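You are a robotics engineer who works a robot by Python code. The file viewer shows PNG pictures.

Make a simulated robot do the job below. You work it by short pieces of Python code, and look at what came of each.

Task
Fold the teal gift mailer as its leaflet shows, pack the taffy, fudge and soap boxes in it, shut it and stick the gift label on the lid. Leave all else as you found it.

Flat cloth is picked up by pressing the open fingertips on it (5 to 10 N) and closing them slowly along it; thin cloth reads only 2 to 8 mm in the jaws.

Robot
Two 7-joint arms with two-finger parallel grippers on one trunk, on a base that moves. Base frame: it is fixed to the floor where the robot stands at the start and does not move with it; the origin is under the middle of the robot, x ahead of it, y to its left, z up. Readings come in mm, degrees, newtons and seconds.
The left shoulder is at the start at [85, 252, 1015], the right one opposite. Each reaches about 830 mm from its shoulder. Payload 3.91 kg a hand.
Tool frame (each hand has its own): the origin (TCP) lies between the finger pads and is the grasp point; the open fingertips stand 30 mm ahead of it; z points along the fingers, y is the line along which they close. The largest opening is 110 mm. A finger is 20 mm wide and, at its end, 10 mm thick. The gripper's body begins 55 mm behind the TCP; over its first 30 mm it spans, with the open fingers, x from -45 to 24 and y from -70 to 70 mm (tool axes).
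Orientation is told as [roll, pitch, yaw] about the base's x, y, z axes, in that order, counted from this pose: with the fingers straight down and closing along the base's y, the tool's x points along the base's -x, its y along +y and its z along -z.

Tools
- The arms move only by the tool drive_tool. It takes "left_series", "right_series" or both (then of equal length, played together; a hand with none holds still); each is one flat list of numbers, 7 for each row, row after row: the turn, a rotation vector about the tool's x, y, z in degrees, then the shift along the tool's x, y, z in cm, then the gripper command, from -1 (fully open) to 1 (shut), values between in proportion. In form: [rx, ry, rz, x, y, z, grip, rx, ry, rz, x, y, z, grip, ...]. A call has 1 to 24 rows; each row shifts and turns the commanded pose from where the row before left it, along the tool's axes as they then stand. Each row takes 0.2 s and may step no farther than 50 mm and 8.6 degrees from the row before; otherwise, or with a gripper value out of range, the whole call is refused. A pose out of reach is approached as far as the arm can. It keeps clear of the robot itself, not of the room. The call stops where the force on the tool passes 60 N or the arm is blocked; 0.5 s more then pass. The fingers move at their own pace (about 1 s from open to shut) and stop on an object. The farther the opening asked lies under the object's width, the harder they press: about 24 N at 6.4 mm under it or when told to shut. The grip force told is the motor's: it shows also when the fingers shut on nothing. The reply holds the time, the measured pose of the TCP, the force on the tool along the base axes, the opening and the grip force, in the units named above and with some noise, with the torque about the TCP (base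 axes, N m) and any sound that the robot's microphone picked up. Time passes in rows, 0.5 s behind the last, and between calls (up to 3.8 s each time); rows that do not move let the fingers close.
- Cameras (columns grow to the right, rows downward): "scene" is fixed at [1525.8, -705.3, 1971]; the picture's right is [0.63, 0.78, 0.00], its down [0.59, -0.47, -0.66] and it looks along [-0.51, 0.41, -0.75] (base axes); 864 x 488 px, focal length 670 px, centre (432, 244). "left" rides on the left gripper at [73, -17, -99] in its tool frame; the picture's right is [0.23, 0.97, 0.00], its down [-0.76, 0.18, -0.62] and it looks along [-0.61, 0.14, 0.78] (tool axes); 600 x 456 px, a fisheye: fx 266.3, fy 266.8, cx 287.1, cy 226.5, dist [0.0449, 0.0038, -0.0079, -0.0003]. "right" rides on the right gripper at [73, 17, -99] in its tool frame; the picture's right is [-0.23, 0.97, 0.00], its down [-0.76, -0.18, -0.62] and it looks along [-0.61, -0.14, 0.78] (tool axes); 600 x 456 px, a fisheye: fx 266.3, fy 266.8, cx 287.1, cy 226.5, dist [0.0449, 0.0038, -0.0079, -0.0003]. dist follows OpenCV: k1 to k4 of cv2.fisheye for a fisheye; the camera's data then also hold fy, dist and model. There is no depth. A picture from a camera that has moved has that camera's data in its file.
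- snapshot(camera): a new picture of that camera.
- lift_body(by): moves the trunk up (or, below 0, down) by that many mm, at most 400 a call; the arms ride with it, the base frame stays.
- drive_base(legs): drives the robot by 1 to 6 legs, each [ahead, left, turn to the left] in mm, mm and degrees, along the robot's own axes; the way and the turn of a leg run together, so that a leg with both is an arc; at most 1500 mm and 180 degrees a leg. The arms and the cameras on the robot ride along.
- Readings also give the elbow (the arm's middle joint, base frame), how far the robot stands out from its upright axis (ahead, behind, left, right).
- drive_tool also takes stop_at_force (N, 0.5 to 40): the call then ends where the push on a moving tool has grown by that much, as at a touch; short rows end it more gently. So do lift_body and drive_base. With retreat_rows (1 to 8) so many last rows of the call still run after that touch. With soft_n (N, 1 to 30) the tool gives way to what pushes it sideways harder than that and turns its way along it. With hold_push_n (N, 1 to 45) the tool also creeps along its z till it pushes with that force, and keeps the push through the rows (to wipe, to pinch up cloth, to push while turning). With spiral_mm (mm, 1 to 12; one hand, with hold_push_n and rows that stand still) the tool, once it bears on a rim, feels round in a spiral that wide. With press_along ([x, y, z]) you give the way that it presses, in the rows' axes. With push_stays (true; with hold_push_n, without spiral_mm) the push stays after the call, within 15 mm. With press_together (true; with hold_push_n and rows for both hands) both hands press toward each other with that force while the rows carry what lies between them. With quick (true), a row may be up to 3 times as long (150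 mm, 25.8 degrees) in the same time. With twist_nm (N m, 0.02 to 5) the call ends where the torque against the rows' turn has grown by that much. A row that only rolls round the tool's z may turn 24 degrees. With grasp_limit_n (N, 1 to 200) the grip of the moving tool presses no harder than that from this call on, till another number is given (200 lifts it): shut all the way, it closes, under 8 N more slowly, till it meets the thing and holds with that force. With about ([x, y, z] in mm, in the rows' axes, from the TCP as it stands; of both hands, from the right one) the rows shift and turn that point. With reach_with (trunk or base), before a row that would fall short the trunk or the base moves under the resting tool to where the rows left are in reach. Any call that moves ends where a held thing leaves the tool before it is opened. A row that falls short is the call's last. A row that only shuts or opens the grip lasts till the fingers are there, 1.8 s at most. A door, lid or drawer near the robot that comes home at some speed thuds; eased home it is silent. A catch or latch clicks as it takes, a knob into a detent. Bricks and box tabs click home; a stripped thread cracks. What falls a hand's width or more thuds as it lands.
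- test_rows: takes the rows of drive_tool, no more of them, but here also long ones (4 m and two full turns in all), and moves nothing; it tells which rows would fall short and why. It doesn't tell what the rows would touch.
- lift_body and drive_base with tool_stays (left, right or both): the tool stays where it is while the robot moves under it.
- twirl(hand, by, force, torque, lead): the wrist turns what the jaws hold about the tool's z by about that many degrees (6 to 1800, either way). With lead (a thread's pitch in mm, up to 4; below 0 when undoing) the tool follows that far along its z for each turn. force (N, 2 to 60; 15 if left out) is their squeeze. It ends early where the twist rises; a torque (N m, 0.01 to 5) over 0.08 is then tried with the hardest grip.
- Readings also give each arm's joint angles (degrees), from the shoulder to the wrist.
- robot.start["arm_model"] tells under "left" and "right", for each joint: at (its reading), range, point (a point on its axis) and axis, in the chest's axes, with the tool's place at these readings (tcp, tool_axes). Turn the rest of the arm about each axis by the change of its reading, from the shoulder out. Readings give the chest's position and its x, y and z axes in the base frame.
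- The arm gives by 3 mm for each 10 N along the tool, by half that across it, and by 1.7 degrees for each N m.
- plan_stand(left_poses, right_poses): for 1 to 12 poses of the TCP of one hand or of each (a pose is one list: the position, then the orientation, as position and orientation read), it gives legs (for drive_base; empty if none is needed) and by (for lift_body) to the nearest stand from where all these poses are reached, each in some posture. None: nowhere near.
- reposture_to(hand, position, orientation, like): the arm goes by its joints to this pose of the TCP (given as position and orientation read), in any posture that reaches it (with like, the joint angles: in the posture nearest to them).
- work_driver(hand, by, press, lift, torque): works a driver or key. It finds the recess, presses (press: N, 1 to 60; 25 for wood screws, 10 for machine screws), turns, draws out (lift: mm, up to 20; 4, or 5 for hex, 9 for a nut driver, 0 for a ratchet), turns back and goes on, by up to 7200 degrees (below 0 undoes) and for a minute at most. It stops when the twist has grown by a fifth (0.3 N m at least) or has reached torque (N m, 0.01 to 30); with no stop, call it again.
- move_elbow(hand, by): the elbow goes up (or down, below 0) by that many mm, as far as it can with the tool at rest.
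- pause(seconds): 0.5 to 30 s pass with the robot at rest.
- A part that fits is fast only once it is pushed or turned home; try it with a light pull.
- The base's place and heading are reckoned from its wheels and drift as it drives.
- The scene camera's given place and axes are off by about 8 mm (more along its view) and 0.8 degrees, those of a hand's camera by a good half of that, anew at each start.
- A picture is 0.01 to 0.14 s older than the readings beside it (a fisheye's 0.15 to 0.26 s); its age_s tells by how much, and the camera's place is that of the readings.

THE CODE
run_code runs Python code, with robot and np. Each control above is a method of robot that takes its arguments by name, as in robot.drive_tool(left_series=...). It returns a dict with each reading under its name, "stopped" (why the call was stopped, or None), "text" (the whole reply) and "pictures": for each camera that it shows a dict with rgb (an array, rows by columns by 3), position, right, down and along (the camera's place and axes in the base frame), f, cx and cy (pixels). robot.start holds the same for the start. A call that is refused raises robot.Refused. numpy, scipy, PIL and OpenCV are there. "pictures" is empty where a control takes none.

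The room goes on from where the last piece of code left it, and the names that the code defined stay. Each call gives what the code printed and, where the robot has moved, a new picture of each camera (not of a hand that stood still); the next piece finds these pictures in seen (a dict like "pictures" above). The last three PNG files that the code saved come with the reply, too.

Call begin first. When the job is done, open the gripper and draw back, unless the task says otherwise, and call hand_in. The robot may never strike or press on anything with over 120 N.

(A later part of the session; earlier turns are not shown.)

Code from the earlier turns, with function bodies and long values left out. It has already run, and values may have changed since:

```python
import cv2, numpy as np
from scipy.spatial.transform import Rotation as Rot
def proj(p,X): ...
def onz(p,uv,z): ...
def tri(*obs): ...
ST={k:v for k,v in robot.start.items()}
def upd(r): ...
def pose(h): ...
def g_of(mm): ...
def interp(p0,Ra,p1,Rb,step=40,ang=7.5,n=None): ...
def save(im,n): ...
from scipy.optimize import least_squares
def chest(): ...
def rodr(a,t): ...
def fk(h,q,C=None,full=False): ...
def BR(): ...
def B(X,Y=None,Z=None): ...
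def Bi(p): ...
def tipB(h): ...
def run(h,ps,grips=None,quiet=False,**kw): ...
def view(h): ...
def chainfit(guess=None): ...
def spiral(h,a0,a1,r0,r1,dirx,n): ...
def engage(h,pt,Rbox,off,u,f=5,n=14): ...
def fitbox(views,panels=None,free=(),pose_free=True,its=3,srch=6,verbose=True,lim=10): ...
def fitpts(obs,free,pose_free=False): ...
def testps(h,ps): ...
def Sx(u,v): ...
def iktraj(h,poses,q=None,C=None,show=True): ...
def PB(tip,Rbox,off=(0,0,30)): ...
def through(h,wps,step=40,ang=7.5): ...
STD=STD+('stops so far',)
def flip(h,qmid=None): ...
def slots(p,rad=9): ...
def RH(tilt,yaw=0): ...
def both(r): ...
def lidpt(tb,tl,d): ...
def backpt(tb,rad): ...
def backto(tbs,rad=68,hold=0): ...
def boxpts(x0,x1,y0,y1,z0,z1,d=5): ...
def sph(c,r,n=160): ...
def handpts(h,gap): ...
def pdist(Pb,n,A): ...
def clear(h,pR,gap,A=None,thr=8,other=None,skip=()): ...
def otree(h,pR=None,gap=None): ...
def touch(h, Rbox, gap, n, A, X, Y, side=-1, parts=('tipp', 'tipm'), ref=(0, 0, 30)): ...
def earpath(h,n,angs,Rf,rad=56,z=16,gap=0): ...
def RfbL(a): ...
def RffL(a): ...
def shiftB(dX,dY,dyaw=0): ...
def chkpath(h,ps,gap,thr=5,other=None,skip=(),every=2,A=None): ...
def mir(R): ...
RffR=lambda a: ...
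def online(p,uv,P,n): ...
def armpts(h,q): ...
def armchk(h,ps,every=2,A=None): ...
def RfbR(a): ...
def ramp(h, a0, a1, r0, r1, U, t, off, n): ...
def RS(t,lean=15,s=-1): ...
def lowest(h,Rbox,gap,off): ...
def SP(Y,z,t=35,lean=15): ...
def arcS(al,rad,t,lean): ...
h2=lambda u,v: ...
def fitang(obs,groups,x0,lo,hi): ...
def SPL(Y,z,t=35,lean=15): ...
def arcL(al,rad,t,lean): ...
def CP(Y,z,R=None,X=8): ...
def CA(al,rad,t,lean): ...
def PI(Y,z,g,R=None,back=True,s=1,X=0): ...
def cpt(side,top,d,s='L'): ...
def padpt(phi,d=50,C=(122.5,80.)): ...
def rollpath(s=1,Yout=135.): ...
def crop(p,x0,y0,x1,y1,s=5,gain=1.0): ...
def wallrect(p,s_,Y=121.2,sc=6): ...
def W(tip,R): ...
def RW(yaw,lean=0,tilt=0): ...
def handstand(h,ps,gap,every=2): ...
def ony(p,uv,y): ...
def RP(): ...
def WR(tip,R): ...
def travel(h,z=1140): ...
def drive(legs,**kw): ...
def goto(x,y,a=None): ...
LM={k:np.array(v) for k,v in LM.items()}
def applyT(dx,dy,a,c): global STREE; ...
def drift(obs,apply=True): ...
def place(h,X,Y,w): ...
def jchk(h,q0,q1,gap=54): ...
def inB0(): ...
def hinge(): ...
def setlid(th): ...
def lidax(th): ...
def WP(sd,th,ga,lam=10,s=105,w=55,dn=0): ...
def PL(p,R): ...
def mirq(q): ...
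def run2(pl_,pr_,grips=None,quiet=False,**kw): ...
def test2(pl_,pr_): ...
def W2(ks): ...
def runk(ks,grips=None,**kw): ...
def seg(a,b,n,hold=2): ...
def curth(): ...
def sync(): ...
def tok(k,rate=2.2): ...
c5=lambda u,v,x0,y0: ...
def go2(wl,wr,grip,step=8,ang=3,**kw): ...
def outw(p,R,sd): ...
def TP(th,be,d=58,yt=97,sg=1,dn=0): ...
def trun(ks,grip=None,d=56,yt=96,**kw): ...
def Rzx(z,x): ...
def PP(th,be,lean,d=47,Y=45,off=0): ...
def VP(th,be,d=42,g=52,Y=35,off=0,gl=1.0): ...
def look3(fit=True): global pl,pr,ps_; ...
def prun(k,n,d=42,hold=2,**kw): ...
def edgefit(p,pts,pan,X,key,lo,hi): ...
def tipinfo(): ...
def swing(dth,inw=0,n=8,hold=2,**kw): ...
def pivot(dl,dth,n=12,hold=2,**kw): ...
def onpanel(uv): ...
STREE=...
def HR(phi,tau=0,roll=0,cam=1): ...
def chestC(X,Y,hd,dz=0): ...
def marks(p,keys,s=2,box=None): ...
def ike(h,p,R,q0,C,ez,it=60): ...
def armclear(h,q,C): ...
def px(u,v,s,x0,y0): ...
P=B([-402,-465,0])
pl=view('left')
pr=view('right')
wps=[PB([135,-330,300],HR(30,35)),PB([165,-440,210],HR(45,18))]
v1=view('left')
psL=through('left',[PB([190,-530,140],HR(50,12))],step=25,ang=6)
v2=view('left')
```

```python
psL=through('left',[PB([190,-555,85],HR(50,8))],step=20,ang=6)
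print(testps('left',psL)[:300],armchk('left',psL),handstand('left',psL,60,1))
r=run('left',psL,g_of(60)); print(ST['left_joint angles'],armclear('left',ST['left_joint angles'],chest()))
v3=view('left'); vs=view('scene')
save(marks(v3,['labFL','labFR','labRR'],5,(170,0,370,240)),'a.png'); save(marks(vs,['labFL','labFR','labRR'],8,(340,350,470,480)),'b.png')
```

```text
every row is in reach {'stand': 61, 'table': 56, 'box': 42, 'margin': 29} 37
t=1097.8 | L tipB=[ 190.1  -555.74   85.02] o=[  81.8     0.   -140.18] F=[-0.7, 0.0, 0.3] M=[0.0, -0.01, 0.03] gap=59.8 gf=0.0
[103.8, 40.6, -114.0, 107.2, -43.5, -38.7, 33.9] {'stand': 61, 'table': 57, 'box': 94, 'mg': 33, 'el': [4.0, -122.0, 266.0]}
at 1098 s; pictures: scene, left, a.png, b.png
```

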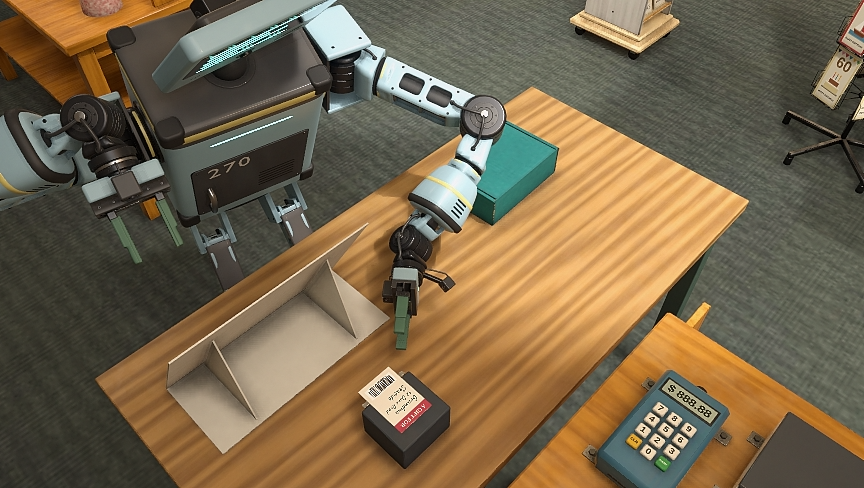

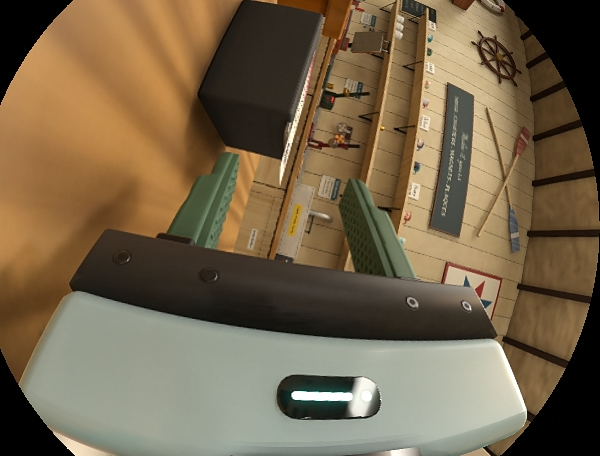

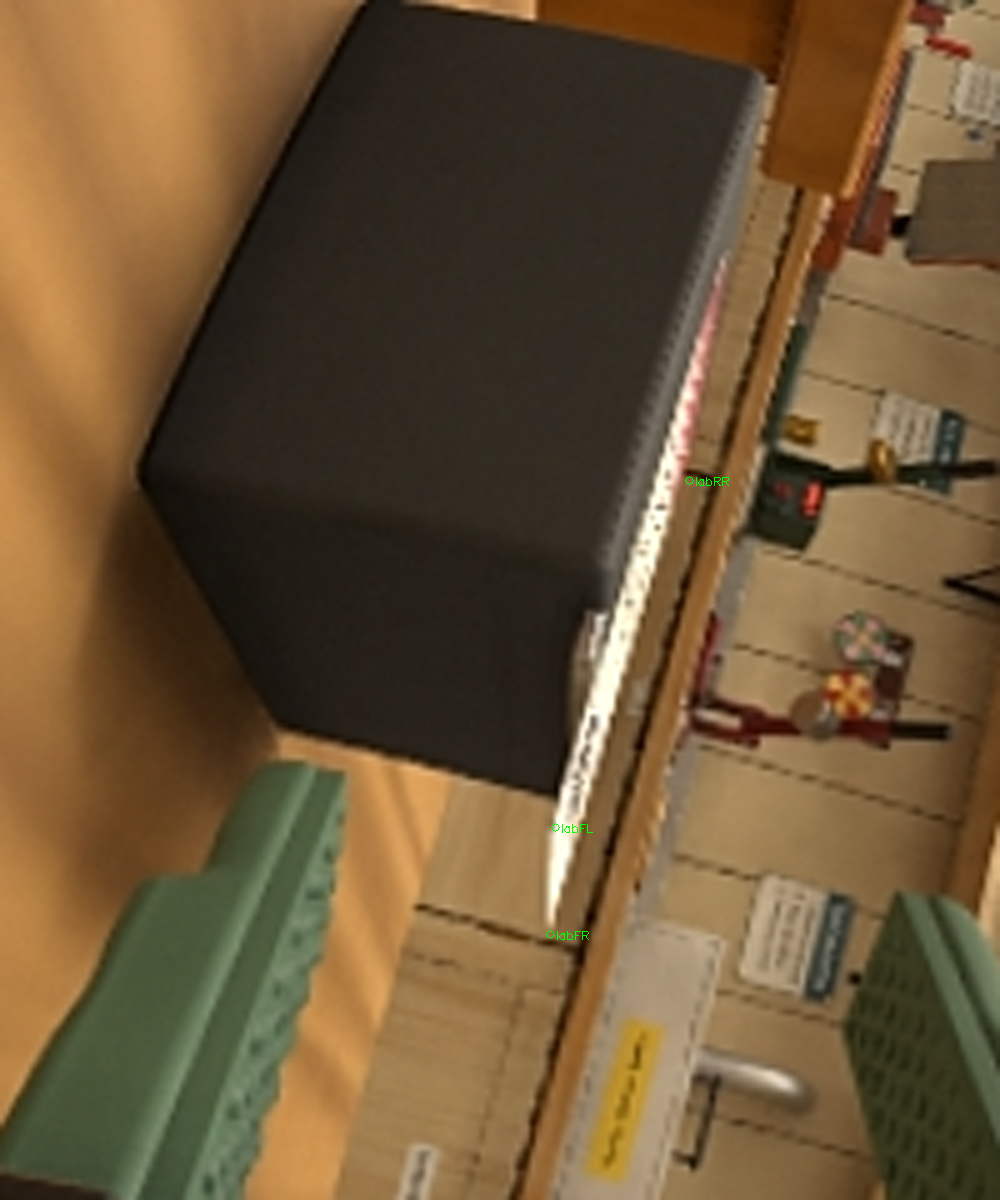

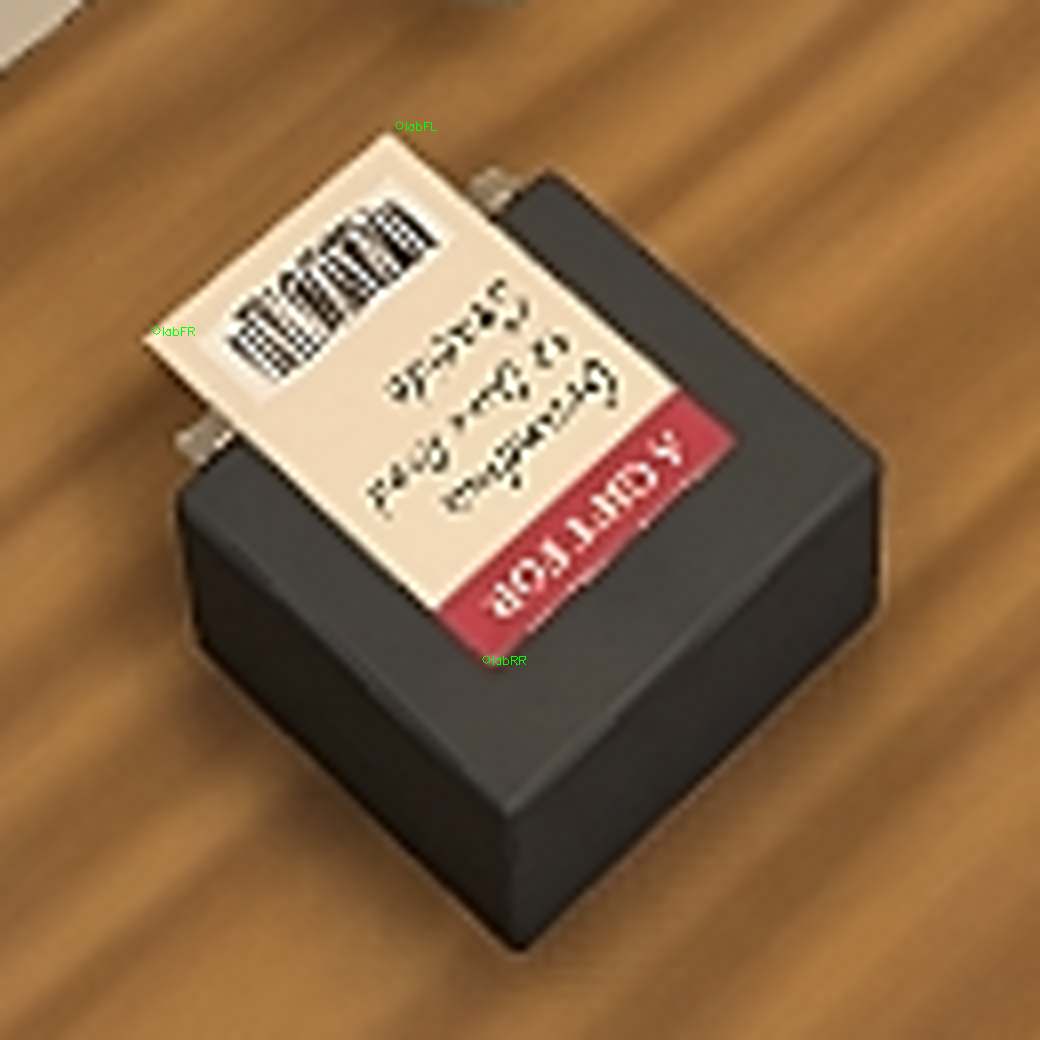

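```python
o1=lambda u,v:(v1,px(u,v,7,160,45)); o2=lambda u,v:(v2,px(u,v,5,120,20)); o3=lambda u,v:(v3,px(u,v,5,170,0)); os_=lambda u,v:(vs,px(u,v,8,340,350))
OB={'FL':[o1(382,787),o3(547,858)],'FR':[o1(486,930),o2(617,793),o3(552,932)],'RL':[o1(634,316),o2(752,184),o3(725,255)],'RR':[o1(692,512),o2(773,387)]}
OS={'FL':os_(388,131),'FR':os_(144,341),'RL':os_(738,439),'RR':os_(492,668)}
def labc(x):
    X,Y,Z,a,L,Wd=x[:6]; u=np.array([np.cos(np.radians(a)),np.sin(np.radians(a)),0]); v=np.array([-u[1],u[0],0]); c=np.array([X,Y,Z])
    return {'FL':c+v*Wd/2,'FR':c-v*Wd/2,'RL':c+u*L+v*Wd/2,'RR':c+u*L-v*Wd/2}
def f(x):
    c=labc(x); r=[]
    for k in OB:
        for p,uv in OB[k]: r+=list(proj(p,B(c[k]))[0]-uv)
        p,uv=OS[k]; r+=list((proj(p,B(c[k]))[0]-uv-x[6:8])*2)
    return np.r_[r,x[6:8]*.1]
s=least_squares(f,[212,-639,75,-2,113,77,0,0]); print(s.x.round(1),np.abs(s.fun).max().round(2)); LX=s.x; LC=labc(LX); print({k:v.round(1) for k,v in LC.items()})
for nm,ob in(('barL',[o1(420,632),o2(572,520),o3(592,622)]),('dispTFL',[o1(426,580),o2(577,470),o3(602,578)]),('dispBFL',[o1(117,495),o2(220,397),o3(138,472)]),('dispBFR',[o1(305,742),o2(410,618),o3(282,728)])):
    X,e=tri(*ob); print(nm,Bi(X).round(1),e)
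sh=LX[6:8]
for nm,uv in(('bar L front',(470,185)),('bar R front',(176,438)),('dispFL',(547,171)),('dispFR',(177,492))):
    print(nm,Bi(onz(vs,np.array(px(*uv,8,340,350))+sh,800+LX[2]-2)).round(1))
```

```text
[ 210.7 -645.2   74.3   -0.8  115.9   77.7   -1.2    0.9] 2.21
{'FL': array([ 211.3, -606.4,   74.3]), 'FR': array([ 210.2, -684.1,   74.3]), 'RL': array([ 327.1, -607.9,   74.3]), 'RR': array([ 326.1, -685.6,   74.3])}
barL [ 241.7 -597.    71.2] [2.1, 0.8, 2.9]
dispTFL [ 248.2 -590.8   71. ] [0.9, 0.4, 1.2]
dispBFL [ 250.  -594.4   -5.7] [1.0, 1.0, 1.9]
dispBFR [ 245.6 -705.3   -1. ] [1.2, 0.5, 1.7]
bar L front [ 235.4 -602.4   72.3]
bar R front [ 232.7 -694.5   72.3]
dispFL [ 246.1 -587.4   72.3]
dispFR [ 242.7 -703.6   72.3]
at 1098 s; pictures: none, as the robot has not moved
```

```python
RG=HR(48,4); TG=np.array([223.,-643,74.3])
zb=RG[:,2]
psL=through('left',[PB(TG-zb*50,RG)],step=15,ang=4)
ps2=interp(*psL[-1],*PB(TG,RG),8,4)
print(testps('left',psL+ps2)[:300],armchk('left',psL+ps2),handstand('left',psL+ps2,30,1))
r=run('left',psL,g_of(26)); print(ST['left_joint angles'],armclear('left',ST['left_joint angles'],chest()))
v4=view('left')
def labov(p,C,box,s=4):
    x0,y0,x1,y1=box; im=crop(p,x0,y0,x1,y1,s)
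    for k,v in C.items():
        uv=(proj(p,B(v))[0]+.5-[x0,y0])*s-.5; cv2.circle(im,tuple(np.round(uv).astype(int).tolist()),4,(0,255,0),1)
    return im
save(labov(v4,LC,(170,0,400,280)),'a.png')
```

```text
every row is in reach {'stand': 28, 'table': 30, 'box': 16, 'margin': 38} 22
t=1099.1 | L tipB=[ 189.62 -606.31   79.27] o=[  86.5    -0.5  -138.28] F=[0.0, -0.8, 0.4] M=[-0.03, -0.02, 0.01] gap=25.8 gf=0.1
[99.7, 31.5, -111.8, 101.0, -44.7, -45.5, 34.1] {'stand': 27, 'table': 33, 'box': 89, 'mg': 35, 'el': [14.0, -171.0, 239.0]}
at 1099 s; pictures: scene, left, a.png
```

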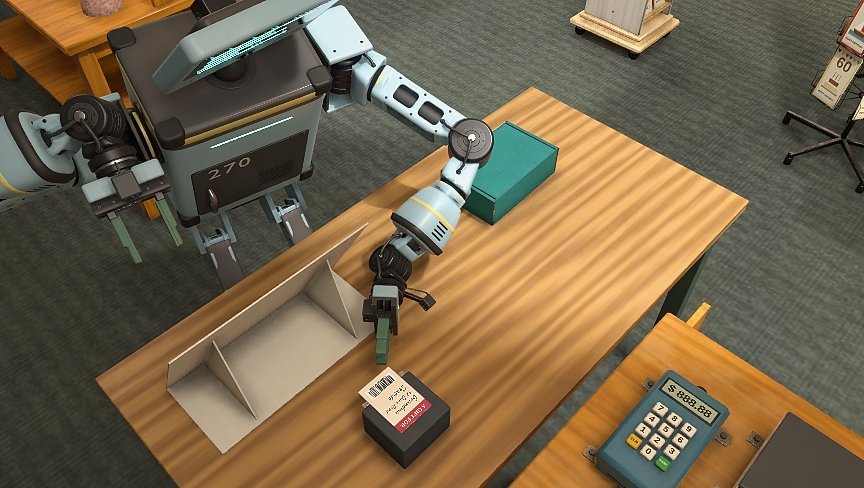

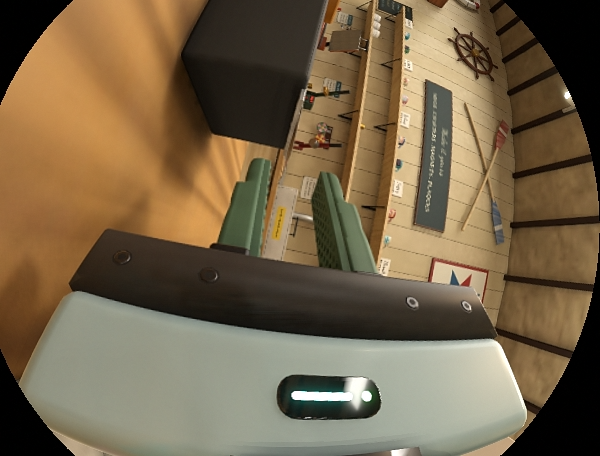

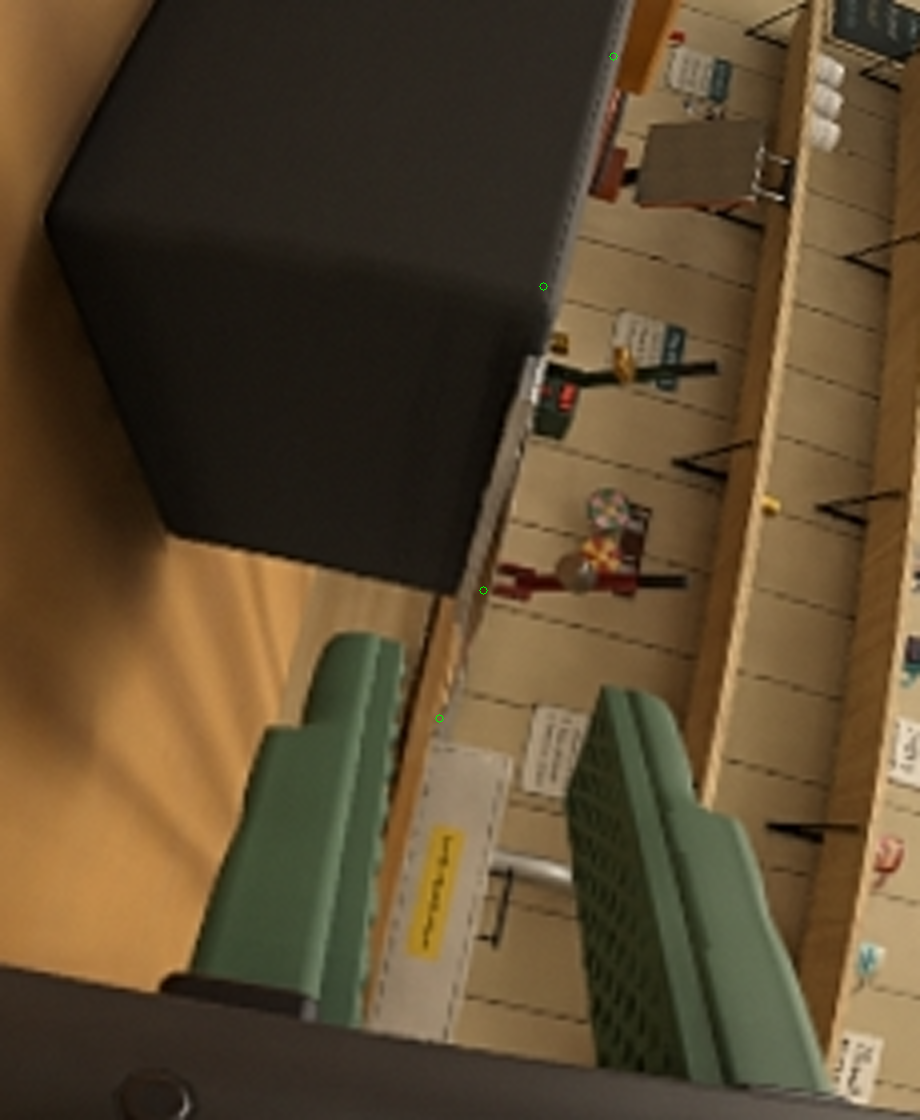

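```python
ps2=through('left',[PB(TG,RG)],step=6,ang=4); ps2+=[ps2[-1]]*2
r=run('left',ps2,g_of(26),stop_at_force=3); print(ST['left_joint angles'],armclear('left',ST['left_joint angles'],chest()))
v5=view('left'); vs2=view('scene')
save(labov(v5,LC,(170,0,400,280)),'a.png'); save(crop(vs2,320,270,470,480,5),'b.png')
```

```text
t=1101.6 | L tipB=[ 223.48 -642.3    73.5 ] o=[  85.8     0.1  -137.78] F=[0.5, 0.1, 0.9] M=[-0.03, 0.01, -0.01] gap=25.8 gf=0.1
[99.7, 24.4, -110.4, 90.0, -43.4, -41.6, 36.2] {'stand': 27, 'table': 29, 'box': 100, 'mg': 37, 'el': [22.0, -211.0, 234.0]}
at 1102 s; pictures: scene, left, a.png, b.png
```

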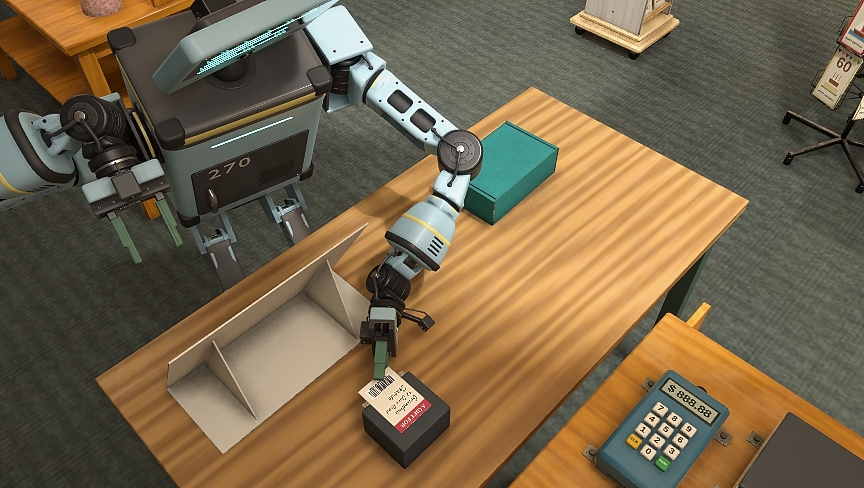

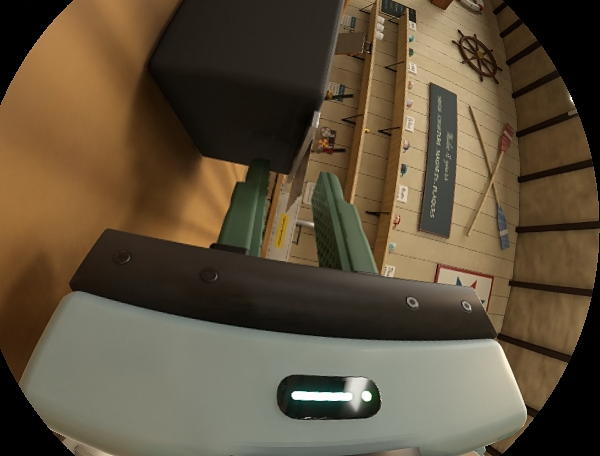

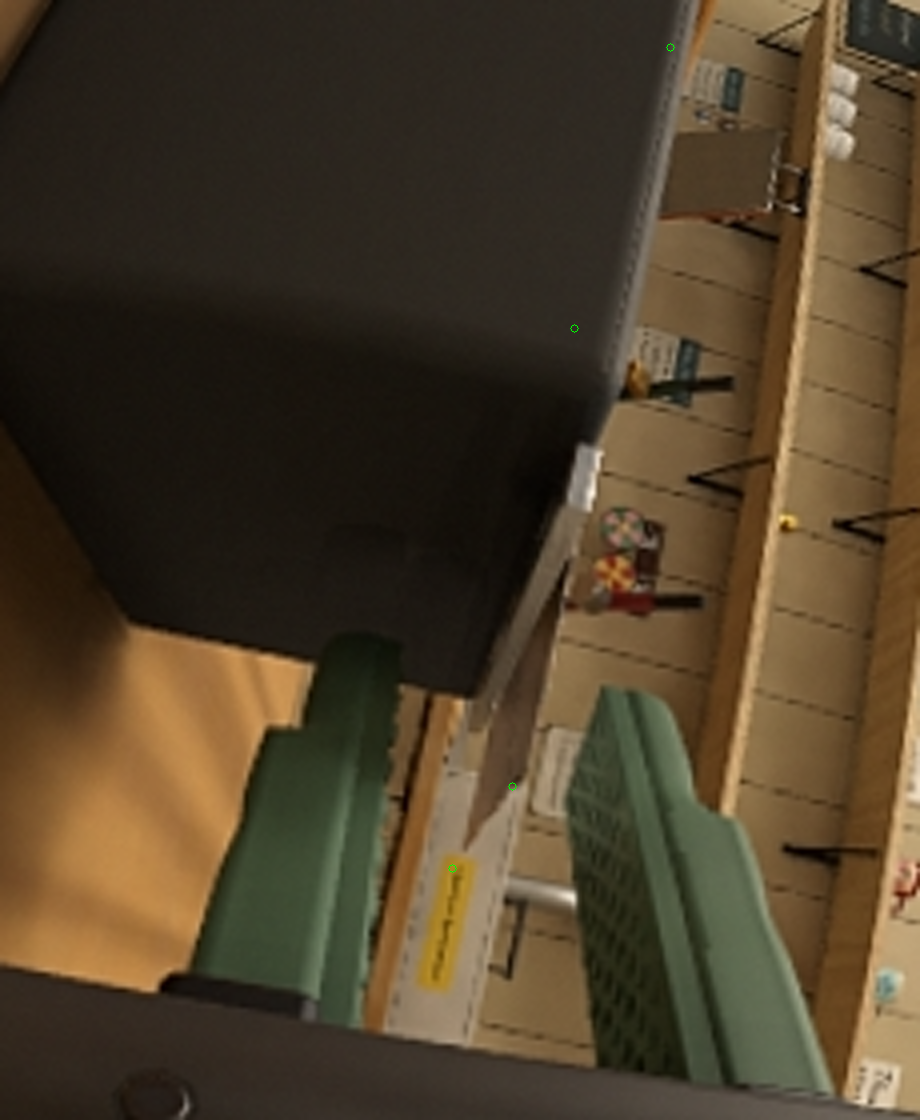

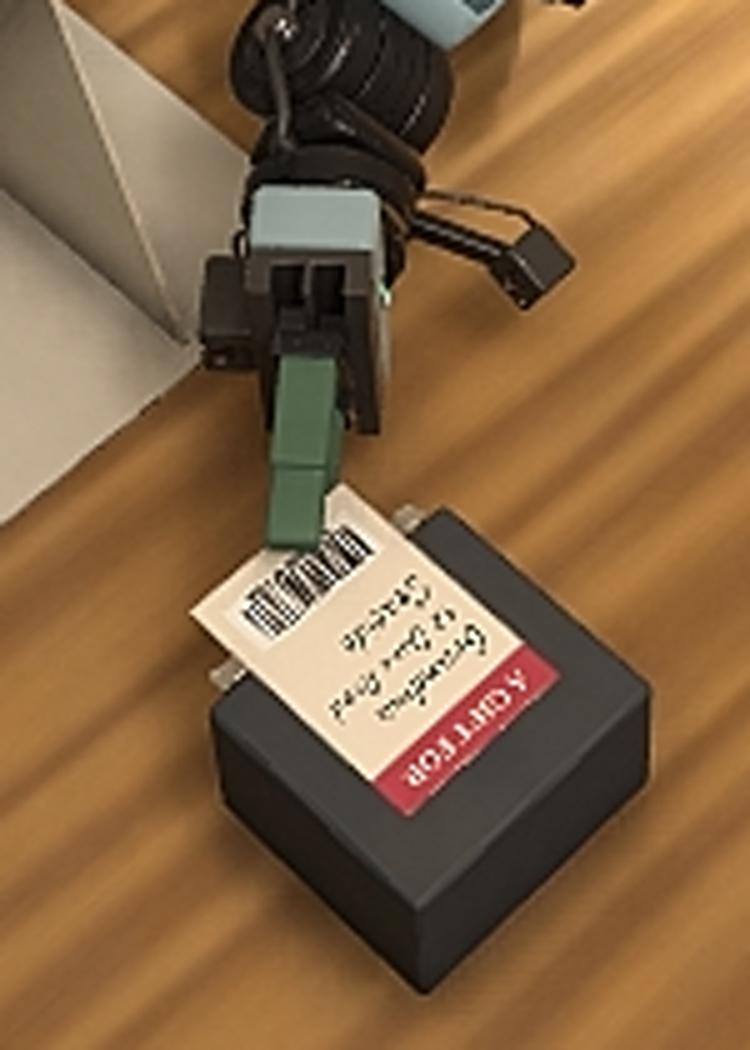

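```python
o5=lambda u,v:(v5,px(u,v,4,170,0))
OB['FR'].append(o5(465,852)); OB['FL'].append(o5(523,772))
s=least_squares(f,LX); print(s.x.round(1),s.fun.round(1)); LX=s.x; LC=labc(LX); print({k:v.round(1) for k,v in LC.items()})
X,e=tri(o1(415,650),o2(565,540),o3(588,640),o5(570,508)); print('bar front-left-bottom',Bi(X).round(1),e)
print(Bi(onz(v5,o5(465,852)[1],800+LX[2])).round(1))
TG=np.array([LX[0]+12.8,-643,LX[2]+.4]); print(TG)
ps2=through('left',[PB(TG,RG)],step=2,ang=4); ps2+=[ps2[-1]]*2
r=run('left',ps2,g_of(26),stop_at_force=3)
p=pose('left')
r=run('left',[p]*4,[g_of(18),g_of(12),g_of(8),g_of(8)])
p=pose('left'); r=run('left',[p]*4,1.0)
GP=pose('left'); LT={k:GP[1].T@(B(v)-GP[0]) for k,v in LC.items()}; print(LT)
v6=view('left'); vs2=view('scene')
save(labov(v6,LC,(170,0,400,280)),'a.png'); save(crop(vs2,320,270,470,480,5),'b.png')
```

```text
[ 212.  -645.    74.9   -0.7  114.8   77.6   -0.9    0.9] [ 0.8 -0.9  2.4 -3.6 -0.9  1.  -0.4  0.3  0.7 -1.3  0.  -0.1 -0.   0.9 -2.2  2.4 -0.2  0.9  0.5 -1.1 -0.1  0.4  1.3  1.6 -0.1 -0.9  0.  -0.7 -0.3 -1.3  0.7
 -0.3 -0.1  0.1]
{'FL': array([ 212.5, -606.2,   74.9]), 'FR': array([ 211.5, -683.7,   74.9]), 'RL': array([ 327.3, -607.6,   74.9]), 'RR': array([ 326.3, -685.2,   74.9])}
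bar front-left-bottom [ 237.6 -594.8   72.4] [2.6, 1.4, 3.2, 1.0]
[ 211.2 -665.9   74.9]
[ 224.83 -643.     75.25]
t=1102.6 | L tipB=[ 224.97 -642.43   74.2 ] o=[  85.8     0.1  -137.78] F=[0.8, 0.4, 0.5] M=[0.02, -0.02, 0.03] gap=25.8 gf=0.1
t=1103.8 | L tipB=[ 224.94 -642.47   74.3 ] o=[  85.8     0.1  -137.88] F=[0.3, -0.7, -1.0] M=[0.01, -0.02, -0.01] gap=8.0 gf=0.0
t=1105.0 | L tipB=[ 224.01 -643.35   75.67] o=[  86.5     0.3  -137.88] F=[1.5, -0.8, 2.6] M=[-0.16, -0.35, -0.02] gap=0.0 gf=23.6
{'FL': array([16.39, -3.05, -5.15]), 'FR': array([-36.34,   0.69,  51.6 ]), 'RL': array([100.54,   1.27,  72.75]), 'RR': array([ 47.81,   5.02, 129.5 ])}
at 1105 s; pictures: scene, left, a.png, b.png
```

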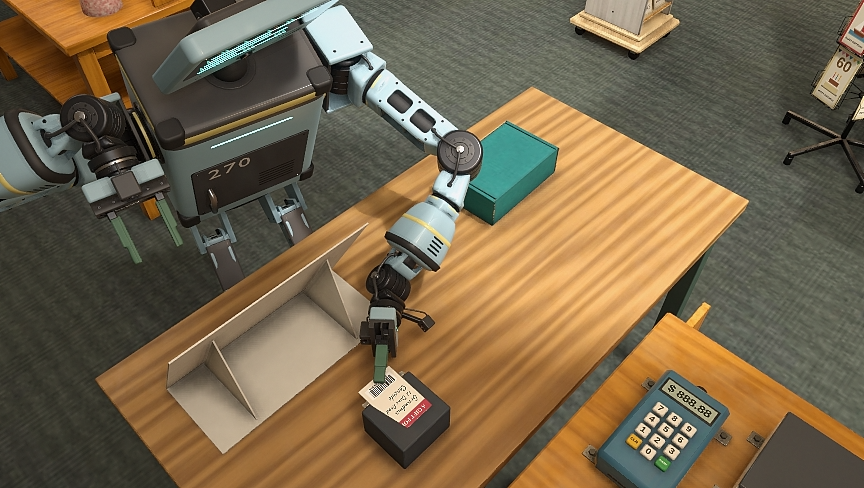

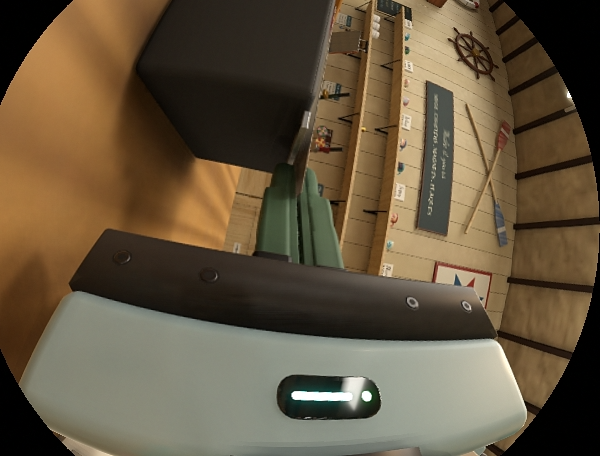

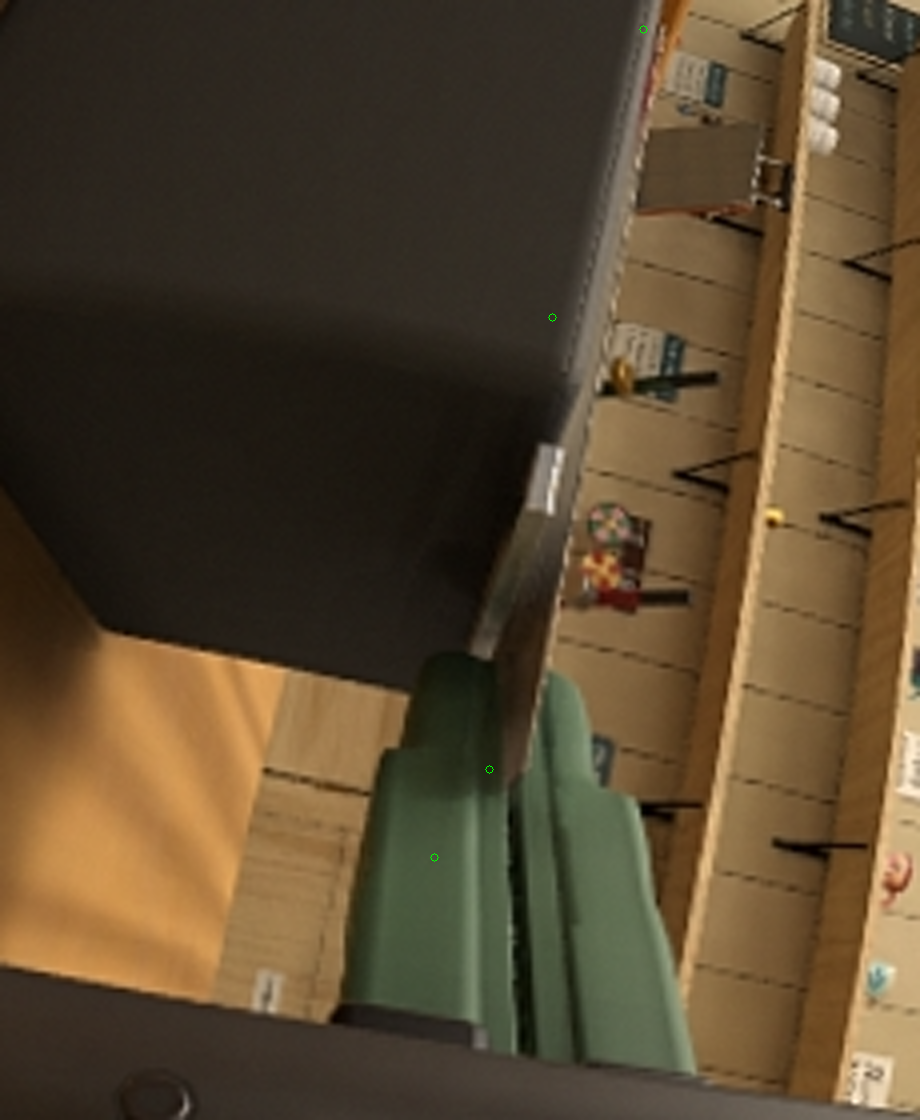

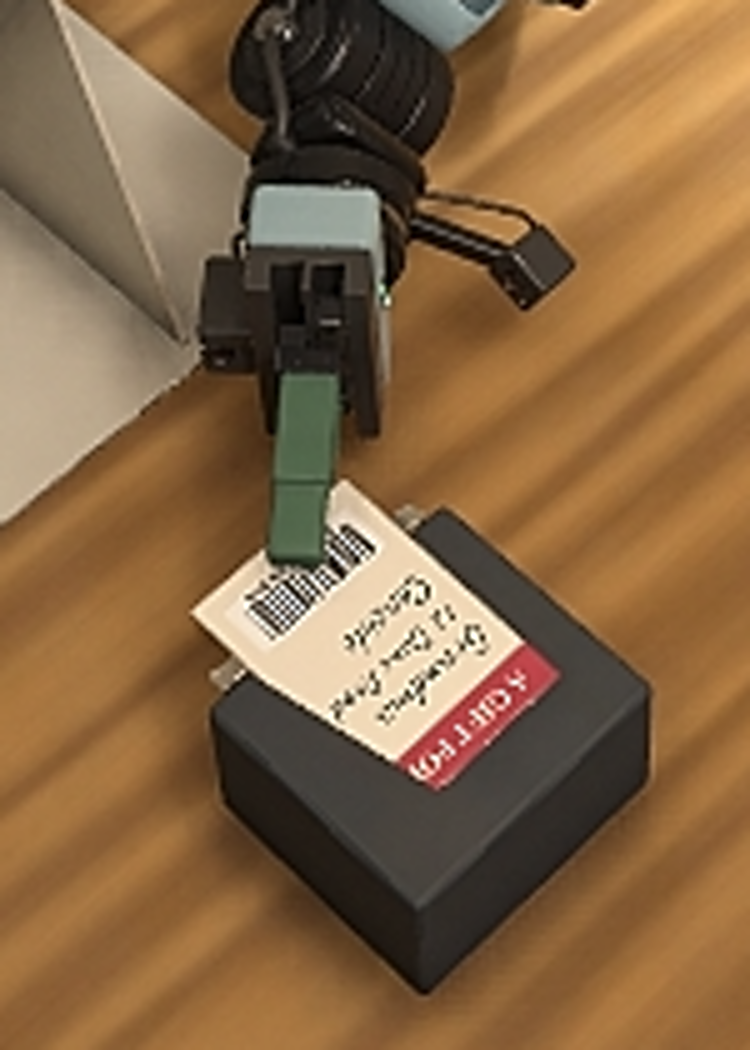

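```python
R0=HR(48,0.5); T0=tipB('left'); print(T0)
ps2=interp(*pose('left'),*PB(T0+[0,0,0.5],R0),2,1); ps2+=[ps2[-1]]*3
r=run('left',ps2,1.0,stop_at_force=8); print(r.get('left_mean force'))
ps2=interp(*pose('left'),*PB(T0+[0,0,7],R0),1.5,1); ps2+=[ps2[-1]]*3
r=run('left',ps2,1.0,stop_at_force=8); print(r.get('left_mean force'),[l for l in r['text'].split('\n') if not l.startswith(STD)])
v6=view('left'); vs2=view('scene')
save(labov(v6,LC,(170,0,400,280)),'a.png'); save(crop(vs2,320,270,470,480,5),'b.png')
```

```text
[ 188.38 -633.71   55.13]
t=1109.9 | L tipB=[ 188.78 -643.36   66.33] o=[ -55.63  -42.16 -176.15] F=[-0.5, 0.9, 5.4] M=[0.19, -0.52, 0.05] gap=2.7 gf=23.5
   >> stopped in row 22 (left hand): touch
None
t=1134.5 | L tipB=[ 234.6  -671.74  107.73] o=[-177.69  -60.15   26.34] F=[0.9, 0.4, 0.3] M=[-0.02, 0.0, -0.03] gap=0.1 gf=18.6
   >> stopped in row 15 (left hand): the held thing left the tool; the commanded pose is now the measured one
None ['stopped in row 15 (left hand): the held thing left the tool; the commanded pose is now the measured one']
at 1134 s; pictures: scene, left, a.png, b.png
```

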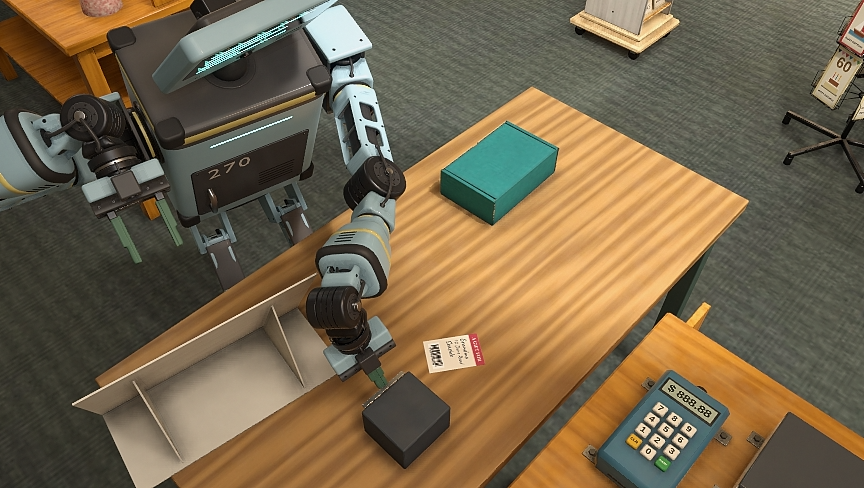

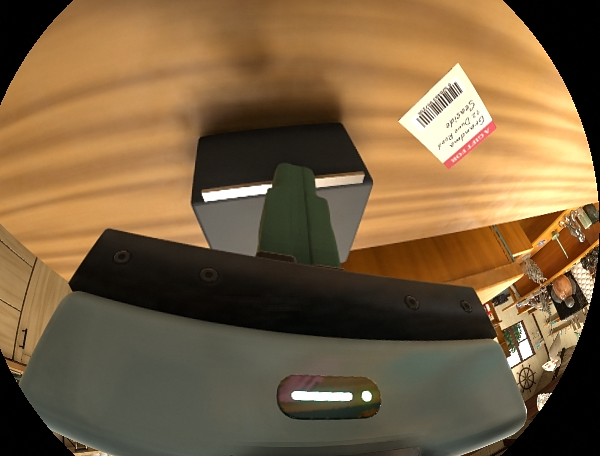

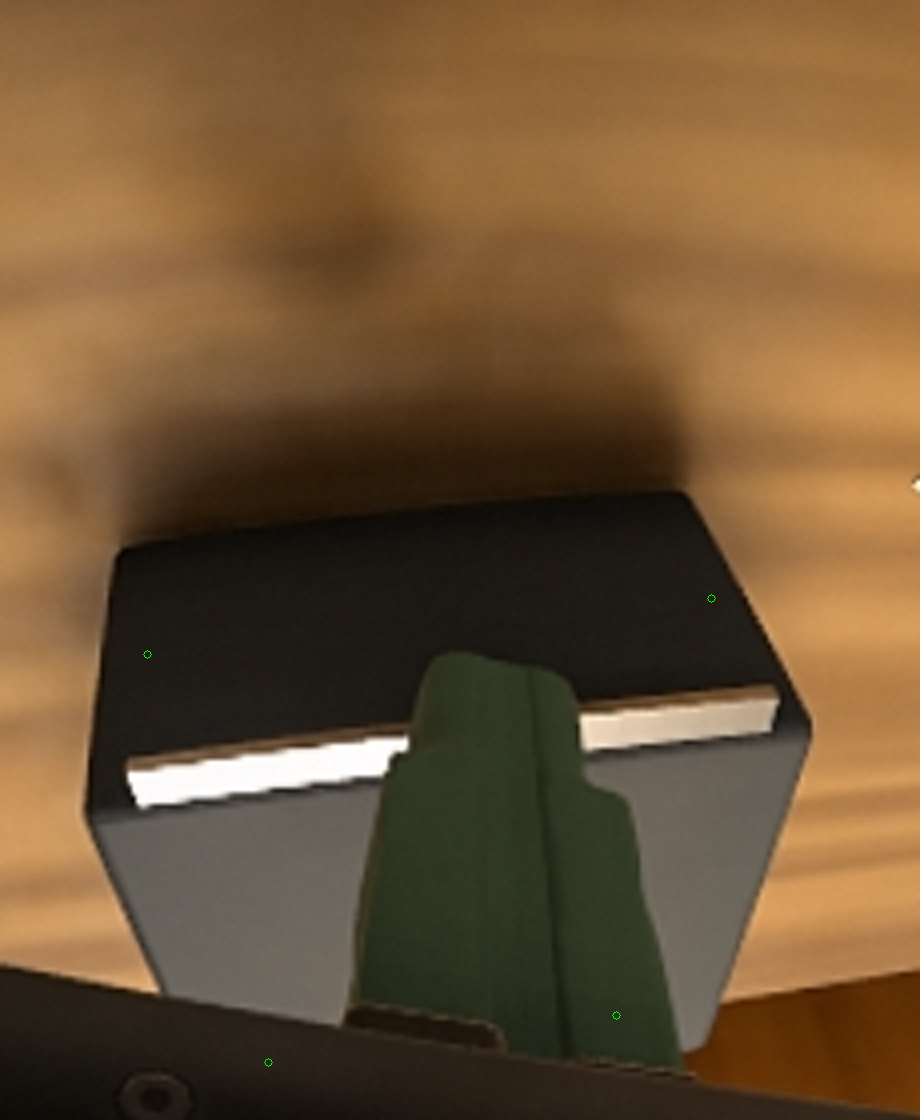

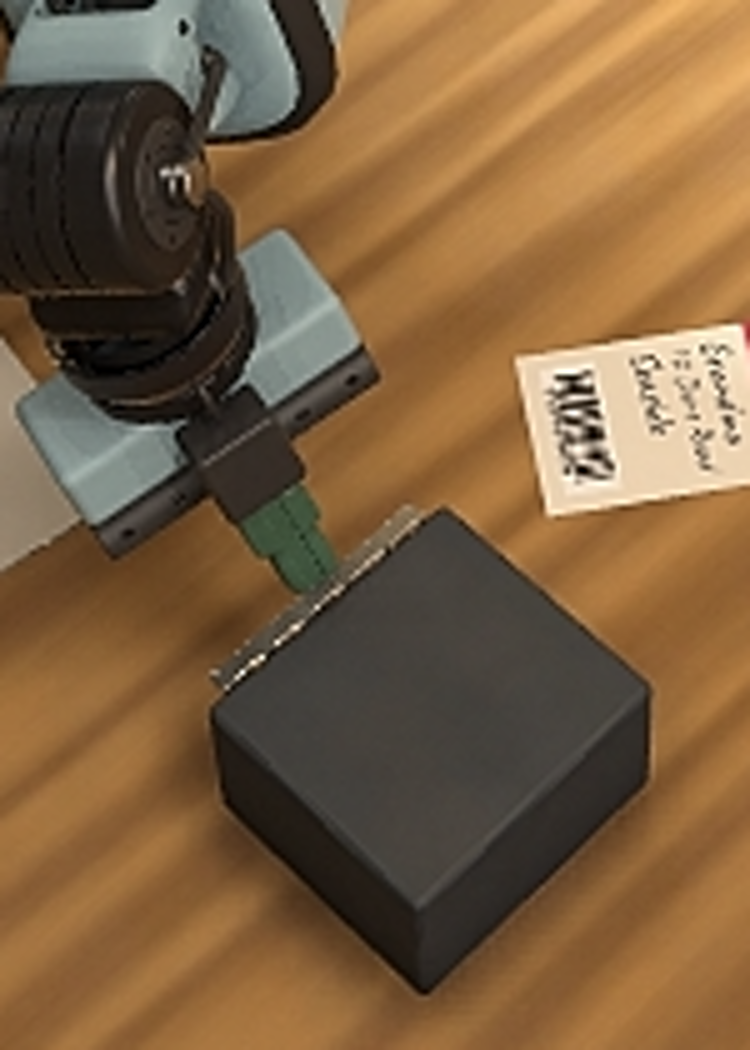

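```python
import types,dis
used={}
def names(c):
    out={i.argval for i in dis.get_instructions(c) if i.opname=='LOAD_GLOBAL'}
    for k in c.co_consts:
        if isinstance(k,types.CodeType): out|=names(k)
    return out
for n_,v_ in list(globals().items()):
    if isinstance(v_,types.FunctionType) and v_.__code__.co_filename.startswith('code'):
        for g_ in names(v_.__code__):
            if g_ in globals() and not callable(globals()[g_]) and not isinstance(globals()[g_],types.ModuleType): used.setdefault(g_,[]).append(n_)
print({k:v[:5] for k,v in used.items()})
print(r['text'])
```

```text
{'R0': ['o2R', 'R2o', 'Rb'], 'ST': ['upd', 'pose', 'chest', 'iktraj', 'flip'], 'STD': ['brief', 'bb', 'drive', 'runk', 'prun'], 'GR': ['go', 'test', 'run', 'testps', 'run2'], 'robot': ['test', 'snap', 'view', 'run', 'register'], 'SCP': ['view', 'reg_scene', 'lastpic'], 'CAL': ['view', 'cs', 'lastpic'], 'AM': ['fk', 'ik', 'margin', 'iks', 'ike'], 'ZB': ['W_', 'resid'], 'ALLV': ['resid'], 'OBS': ['resid'], 'seen': ['cs'], 'BX': ['BR', 'B', 'Bi', 'fitbox', 'register'], 'ZT': ['B', 'Bi', 'armchk'], 's': ['m'], 'PAN': ['pT', 'poly', 'overlay', 'edgepts', 'fitbox'], 'TH': ['pT'], 'ANG': ['ppt', 'poly', 'fitbox', 'overfront', 'chainfit'], 'c0': ['front_path'], 'off': ['overfront'], 'R': ['overfront'], 'CH': ['chainfit'], '_HC': ['handpts'], 'MIR': ['mir'], 'STREE': ['armchk', 'handstand', 'applyT', 'armclear'], 'offm': ['SP'], 'OS': ['f'], 'OB': ['f'], 'offp': ['SPL'], 'Rc': ['CP'], 'cL': ['CP'], 'LM': ['applyT', 'drift', 'onpanel', 'marks'], 'R90': ['place'], 'b0': ['inB0'], 'CM': ['runk', 'sync', 'tok'], 'TK': ['trun'], 'YP': ['prun'], 'PK': ['prun', 'swing', 'pivot'], 'pr': ['look3'], 'ps_': ['look3', 'onpanel'], 'A': ['look3'], 'nrm': ['onpanel'], 'Q': ['chestC'], 'cp': ['chestC'],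 'o': ['chestC'], 'cR': ['chestC'], 'v1': ['o1'], 'v2': ['o2'], 'v3': ['o3'], 'vs': ['os_'], 'v5': ['o5']}
time_s: 1134.5
left_position: [948.5, -366.5, 908.2]
left_orientation: [12.7, -13.1, -6.8]
left_contact_force: [0.9, 0.4, 0.3]
left_moment: [-0.02, 0.0, -0.03]
left_finger_gap: 0.1
left_grip_force: 18.6
left_joint angles: [101.4, -13.1, -62.1, 39.8, 37.9, -96.4, 42.5]
left_elbow: [684.3, -184.1, 1065.0]
right_position: [715.7, -595.2, 1220.7]
right_orientation: [0.6, -48.4, -3.6]
right_contact_force: [-0.3, -0.2, 0.6]
right_moment: [0.0, -0.05, 0.02]
right_finger_gap: 51.9
right_grip_force: 0.2
right_joint angles: [151.3, 63.7, -79.8, 134.4, 84.1, -92.5, 70.4]
right_elbow: [479.4, -860.4, 1239.9]
left joints allow a turn about the tool's z of: [220.0, -130.0]
trunk travel left (down, up): [-401.0, 114.0]
robot x, y, heading: [302.9, -315.4, -3.3]
stands out: [676.0, 291.0, 318.0, 603.0]
chest position: [350.4, -316.1, 1146.5]
chest axes: [[0.8918, -0.048, -0.4499], [0.0538, 0.9986, 0.0], [0.4492, -0.0242, 0.8931]]
stops so far: 1, the hardest at 78 N
stopped in row 15 (left hand): the held thing left the tool; the commanded pose is now the measured one
at 1134 s; pictures: none, as the robot has not moved
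```

```python
def o2R(o): return Rot.from_euler('xyz',o,degrees=True).as_matrix()@np.diag([-1.,1,-1])
def R2o(R): return Rot.from_matrix(R@np.diag([-1.,1,-1])).as_euler('xyz',degrees=True)
def Rb(*seq):
    R=np.diag([-1.,1,-1])
    for ax,a in seq: R=rodr({'x':[1,0,0],'y':[0,1,0],'z':[0,0,1]}[ax],np.radians(a))@R
    return R
R0=np.diag([-1.,1,-1])
p,R=pose('left'); pf,Rf=fk('left',ST['left_joint angles']); print(p,pf,np.degrees(Rot.from_matrix(R@Rf.T).magnitude()))
print(tipB('left'),R2o(BR().T@R),Bi(ST['left_elbow']))
LM0={k:v.copy() for k,v in LM.items()}; ST0=STREE.data.copy()
vs_old=vs; vs=view('scene'); vl=view('left'); vr=view('right')
save(np.vstack([crop(vs_old,50,200,500,488,3),crop(vs,50,200,500,488,3)]),'a.png'); save(crop(vr,0,0,600,300,2),'b.png'); save(crop(vl,380,50,510,180,7),'c.png')
```

```text
[ 948.5 -366.5  908.2] [ 948.88 -365.49  908.23] 0.18619529500706924
[ 228.74 -640.69   79.7 ] [ 12.7  -13.1  -15.78] [ -11.93 -423.83  265.  ]
at 1134 s; pictures: a.png, b.png, c.png
```

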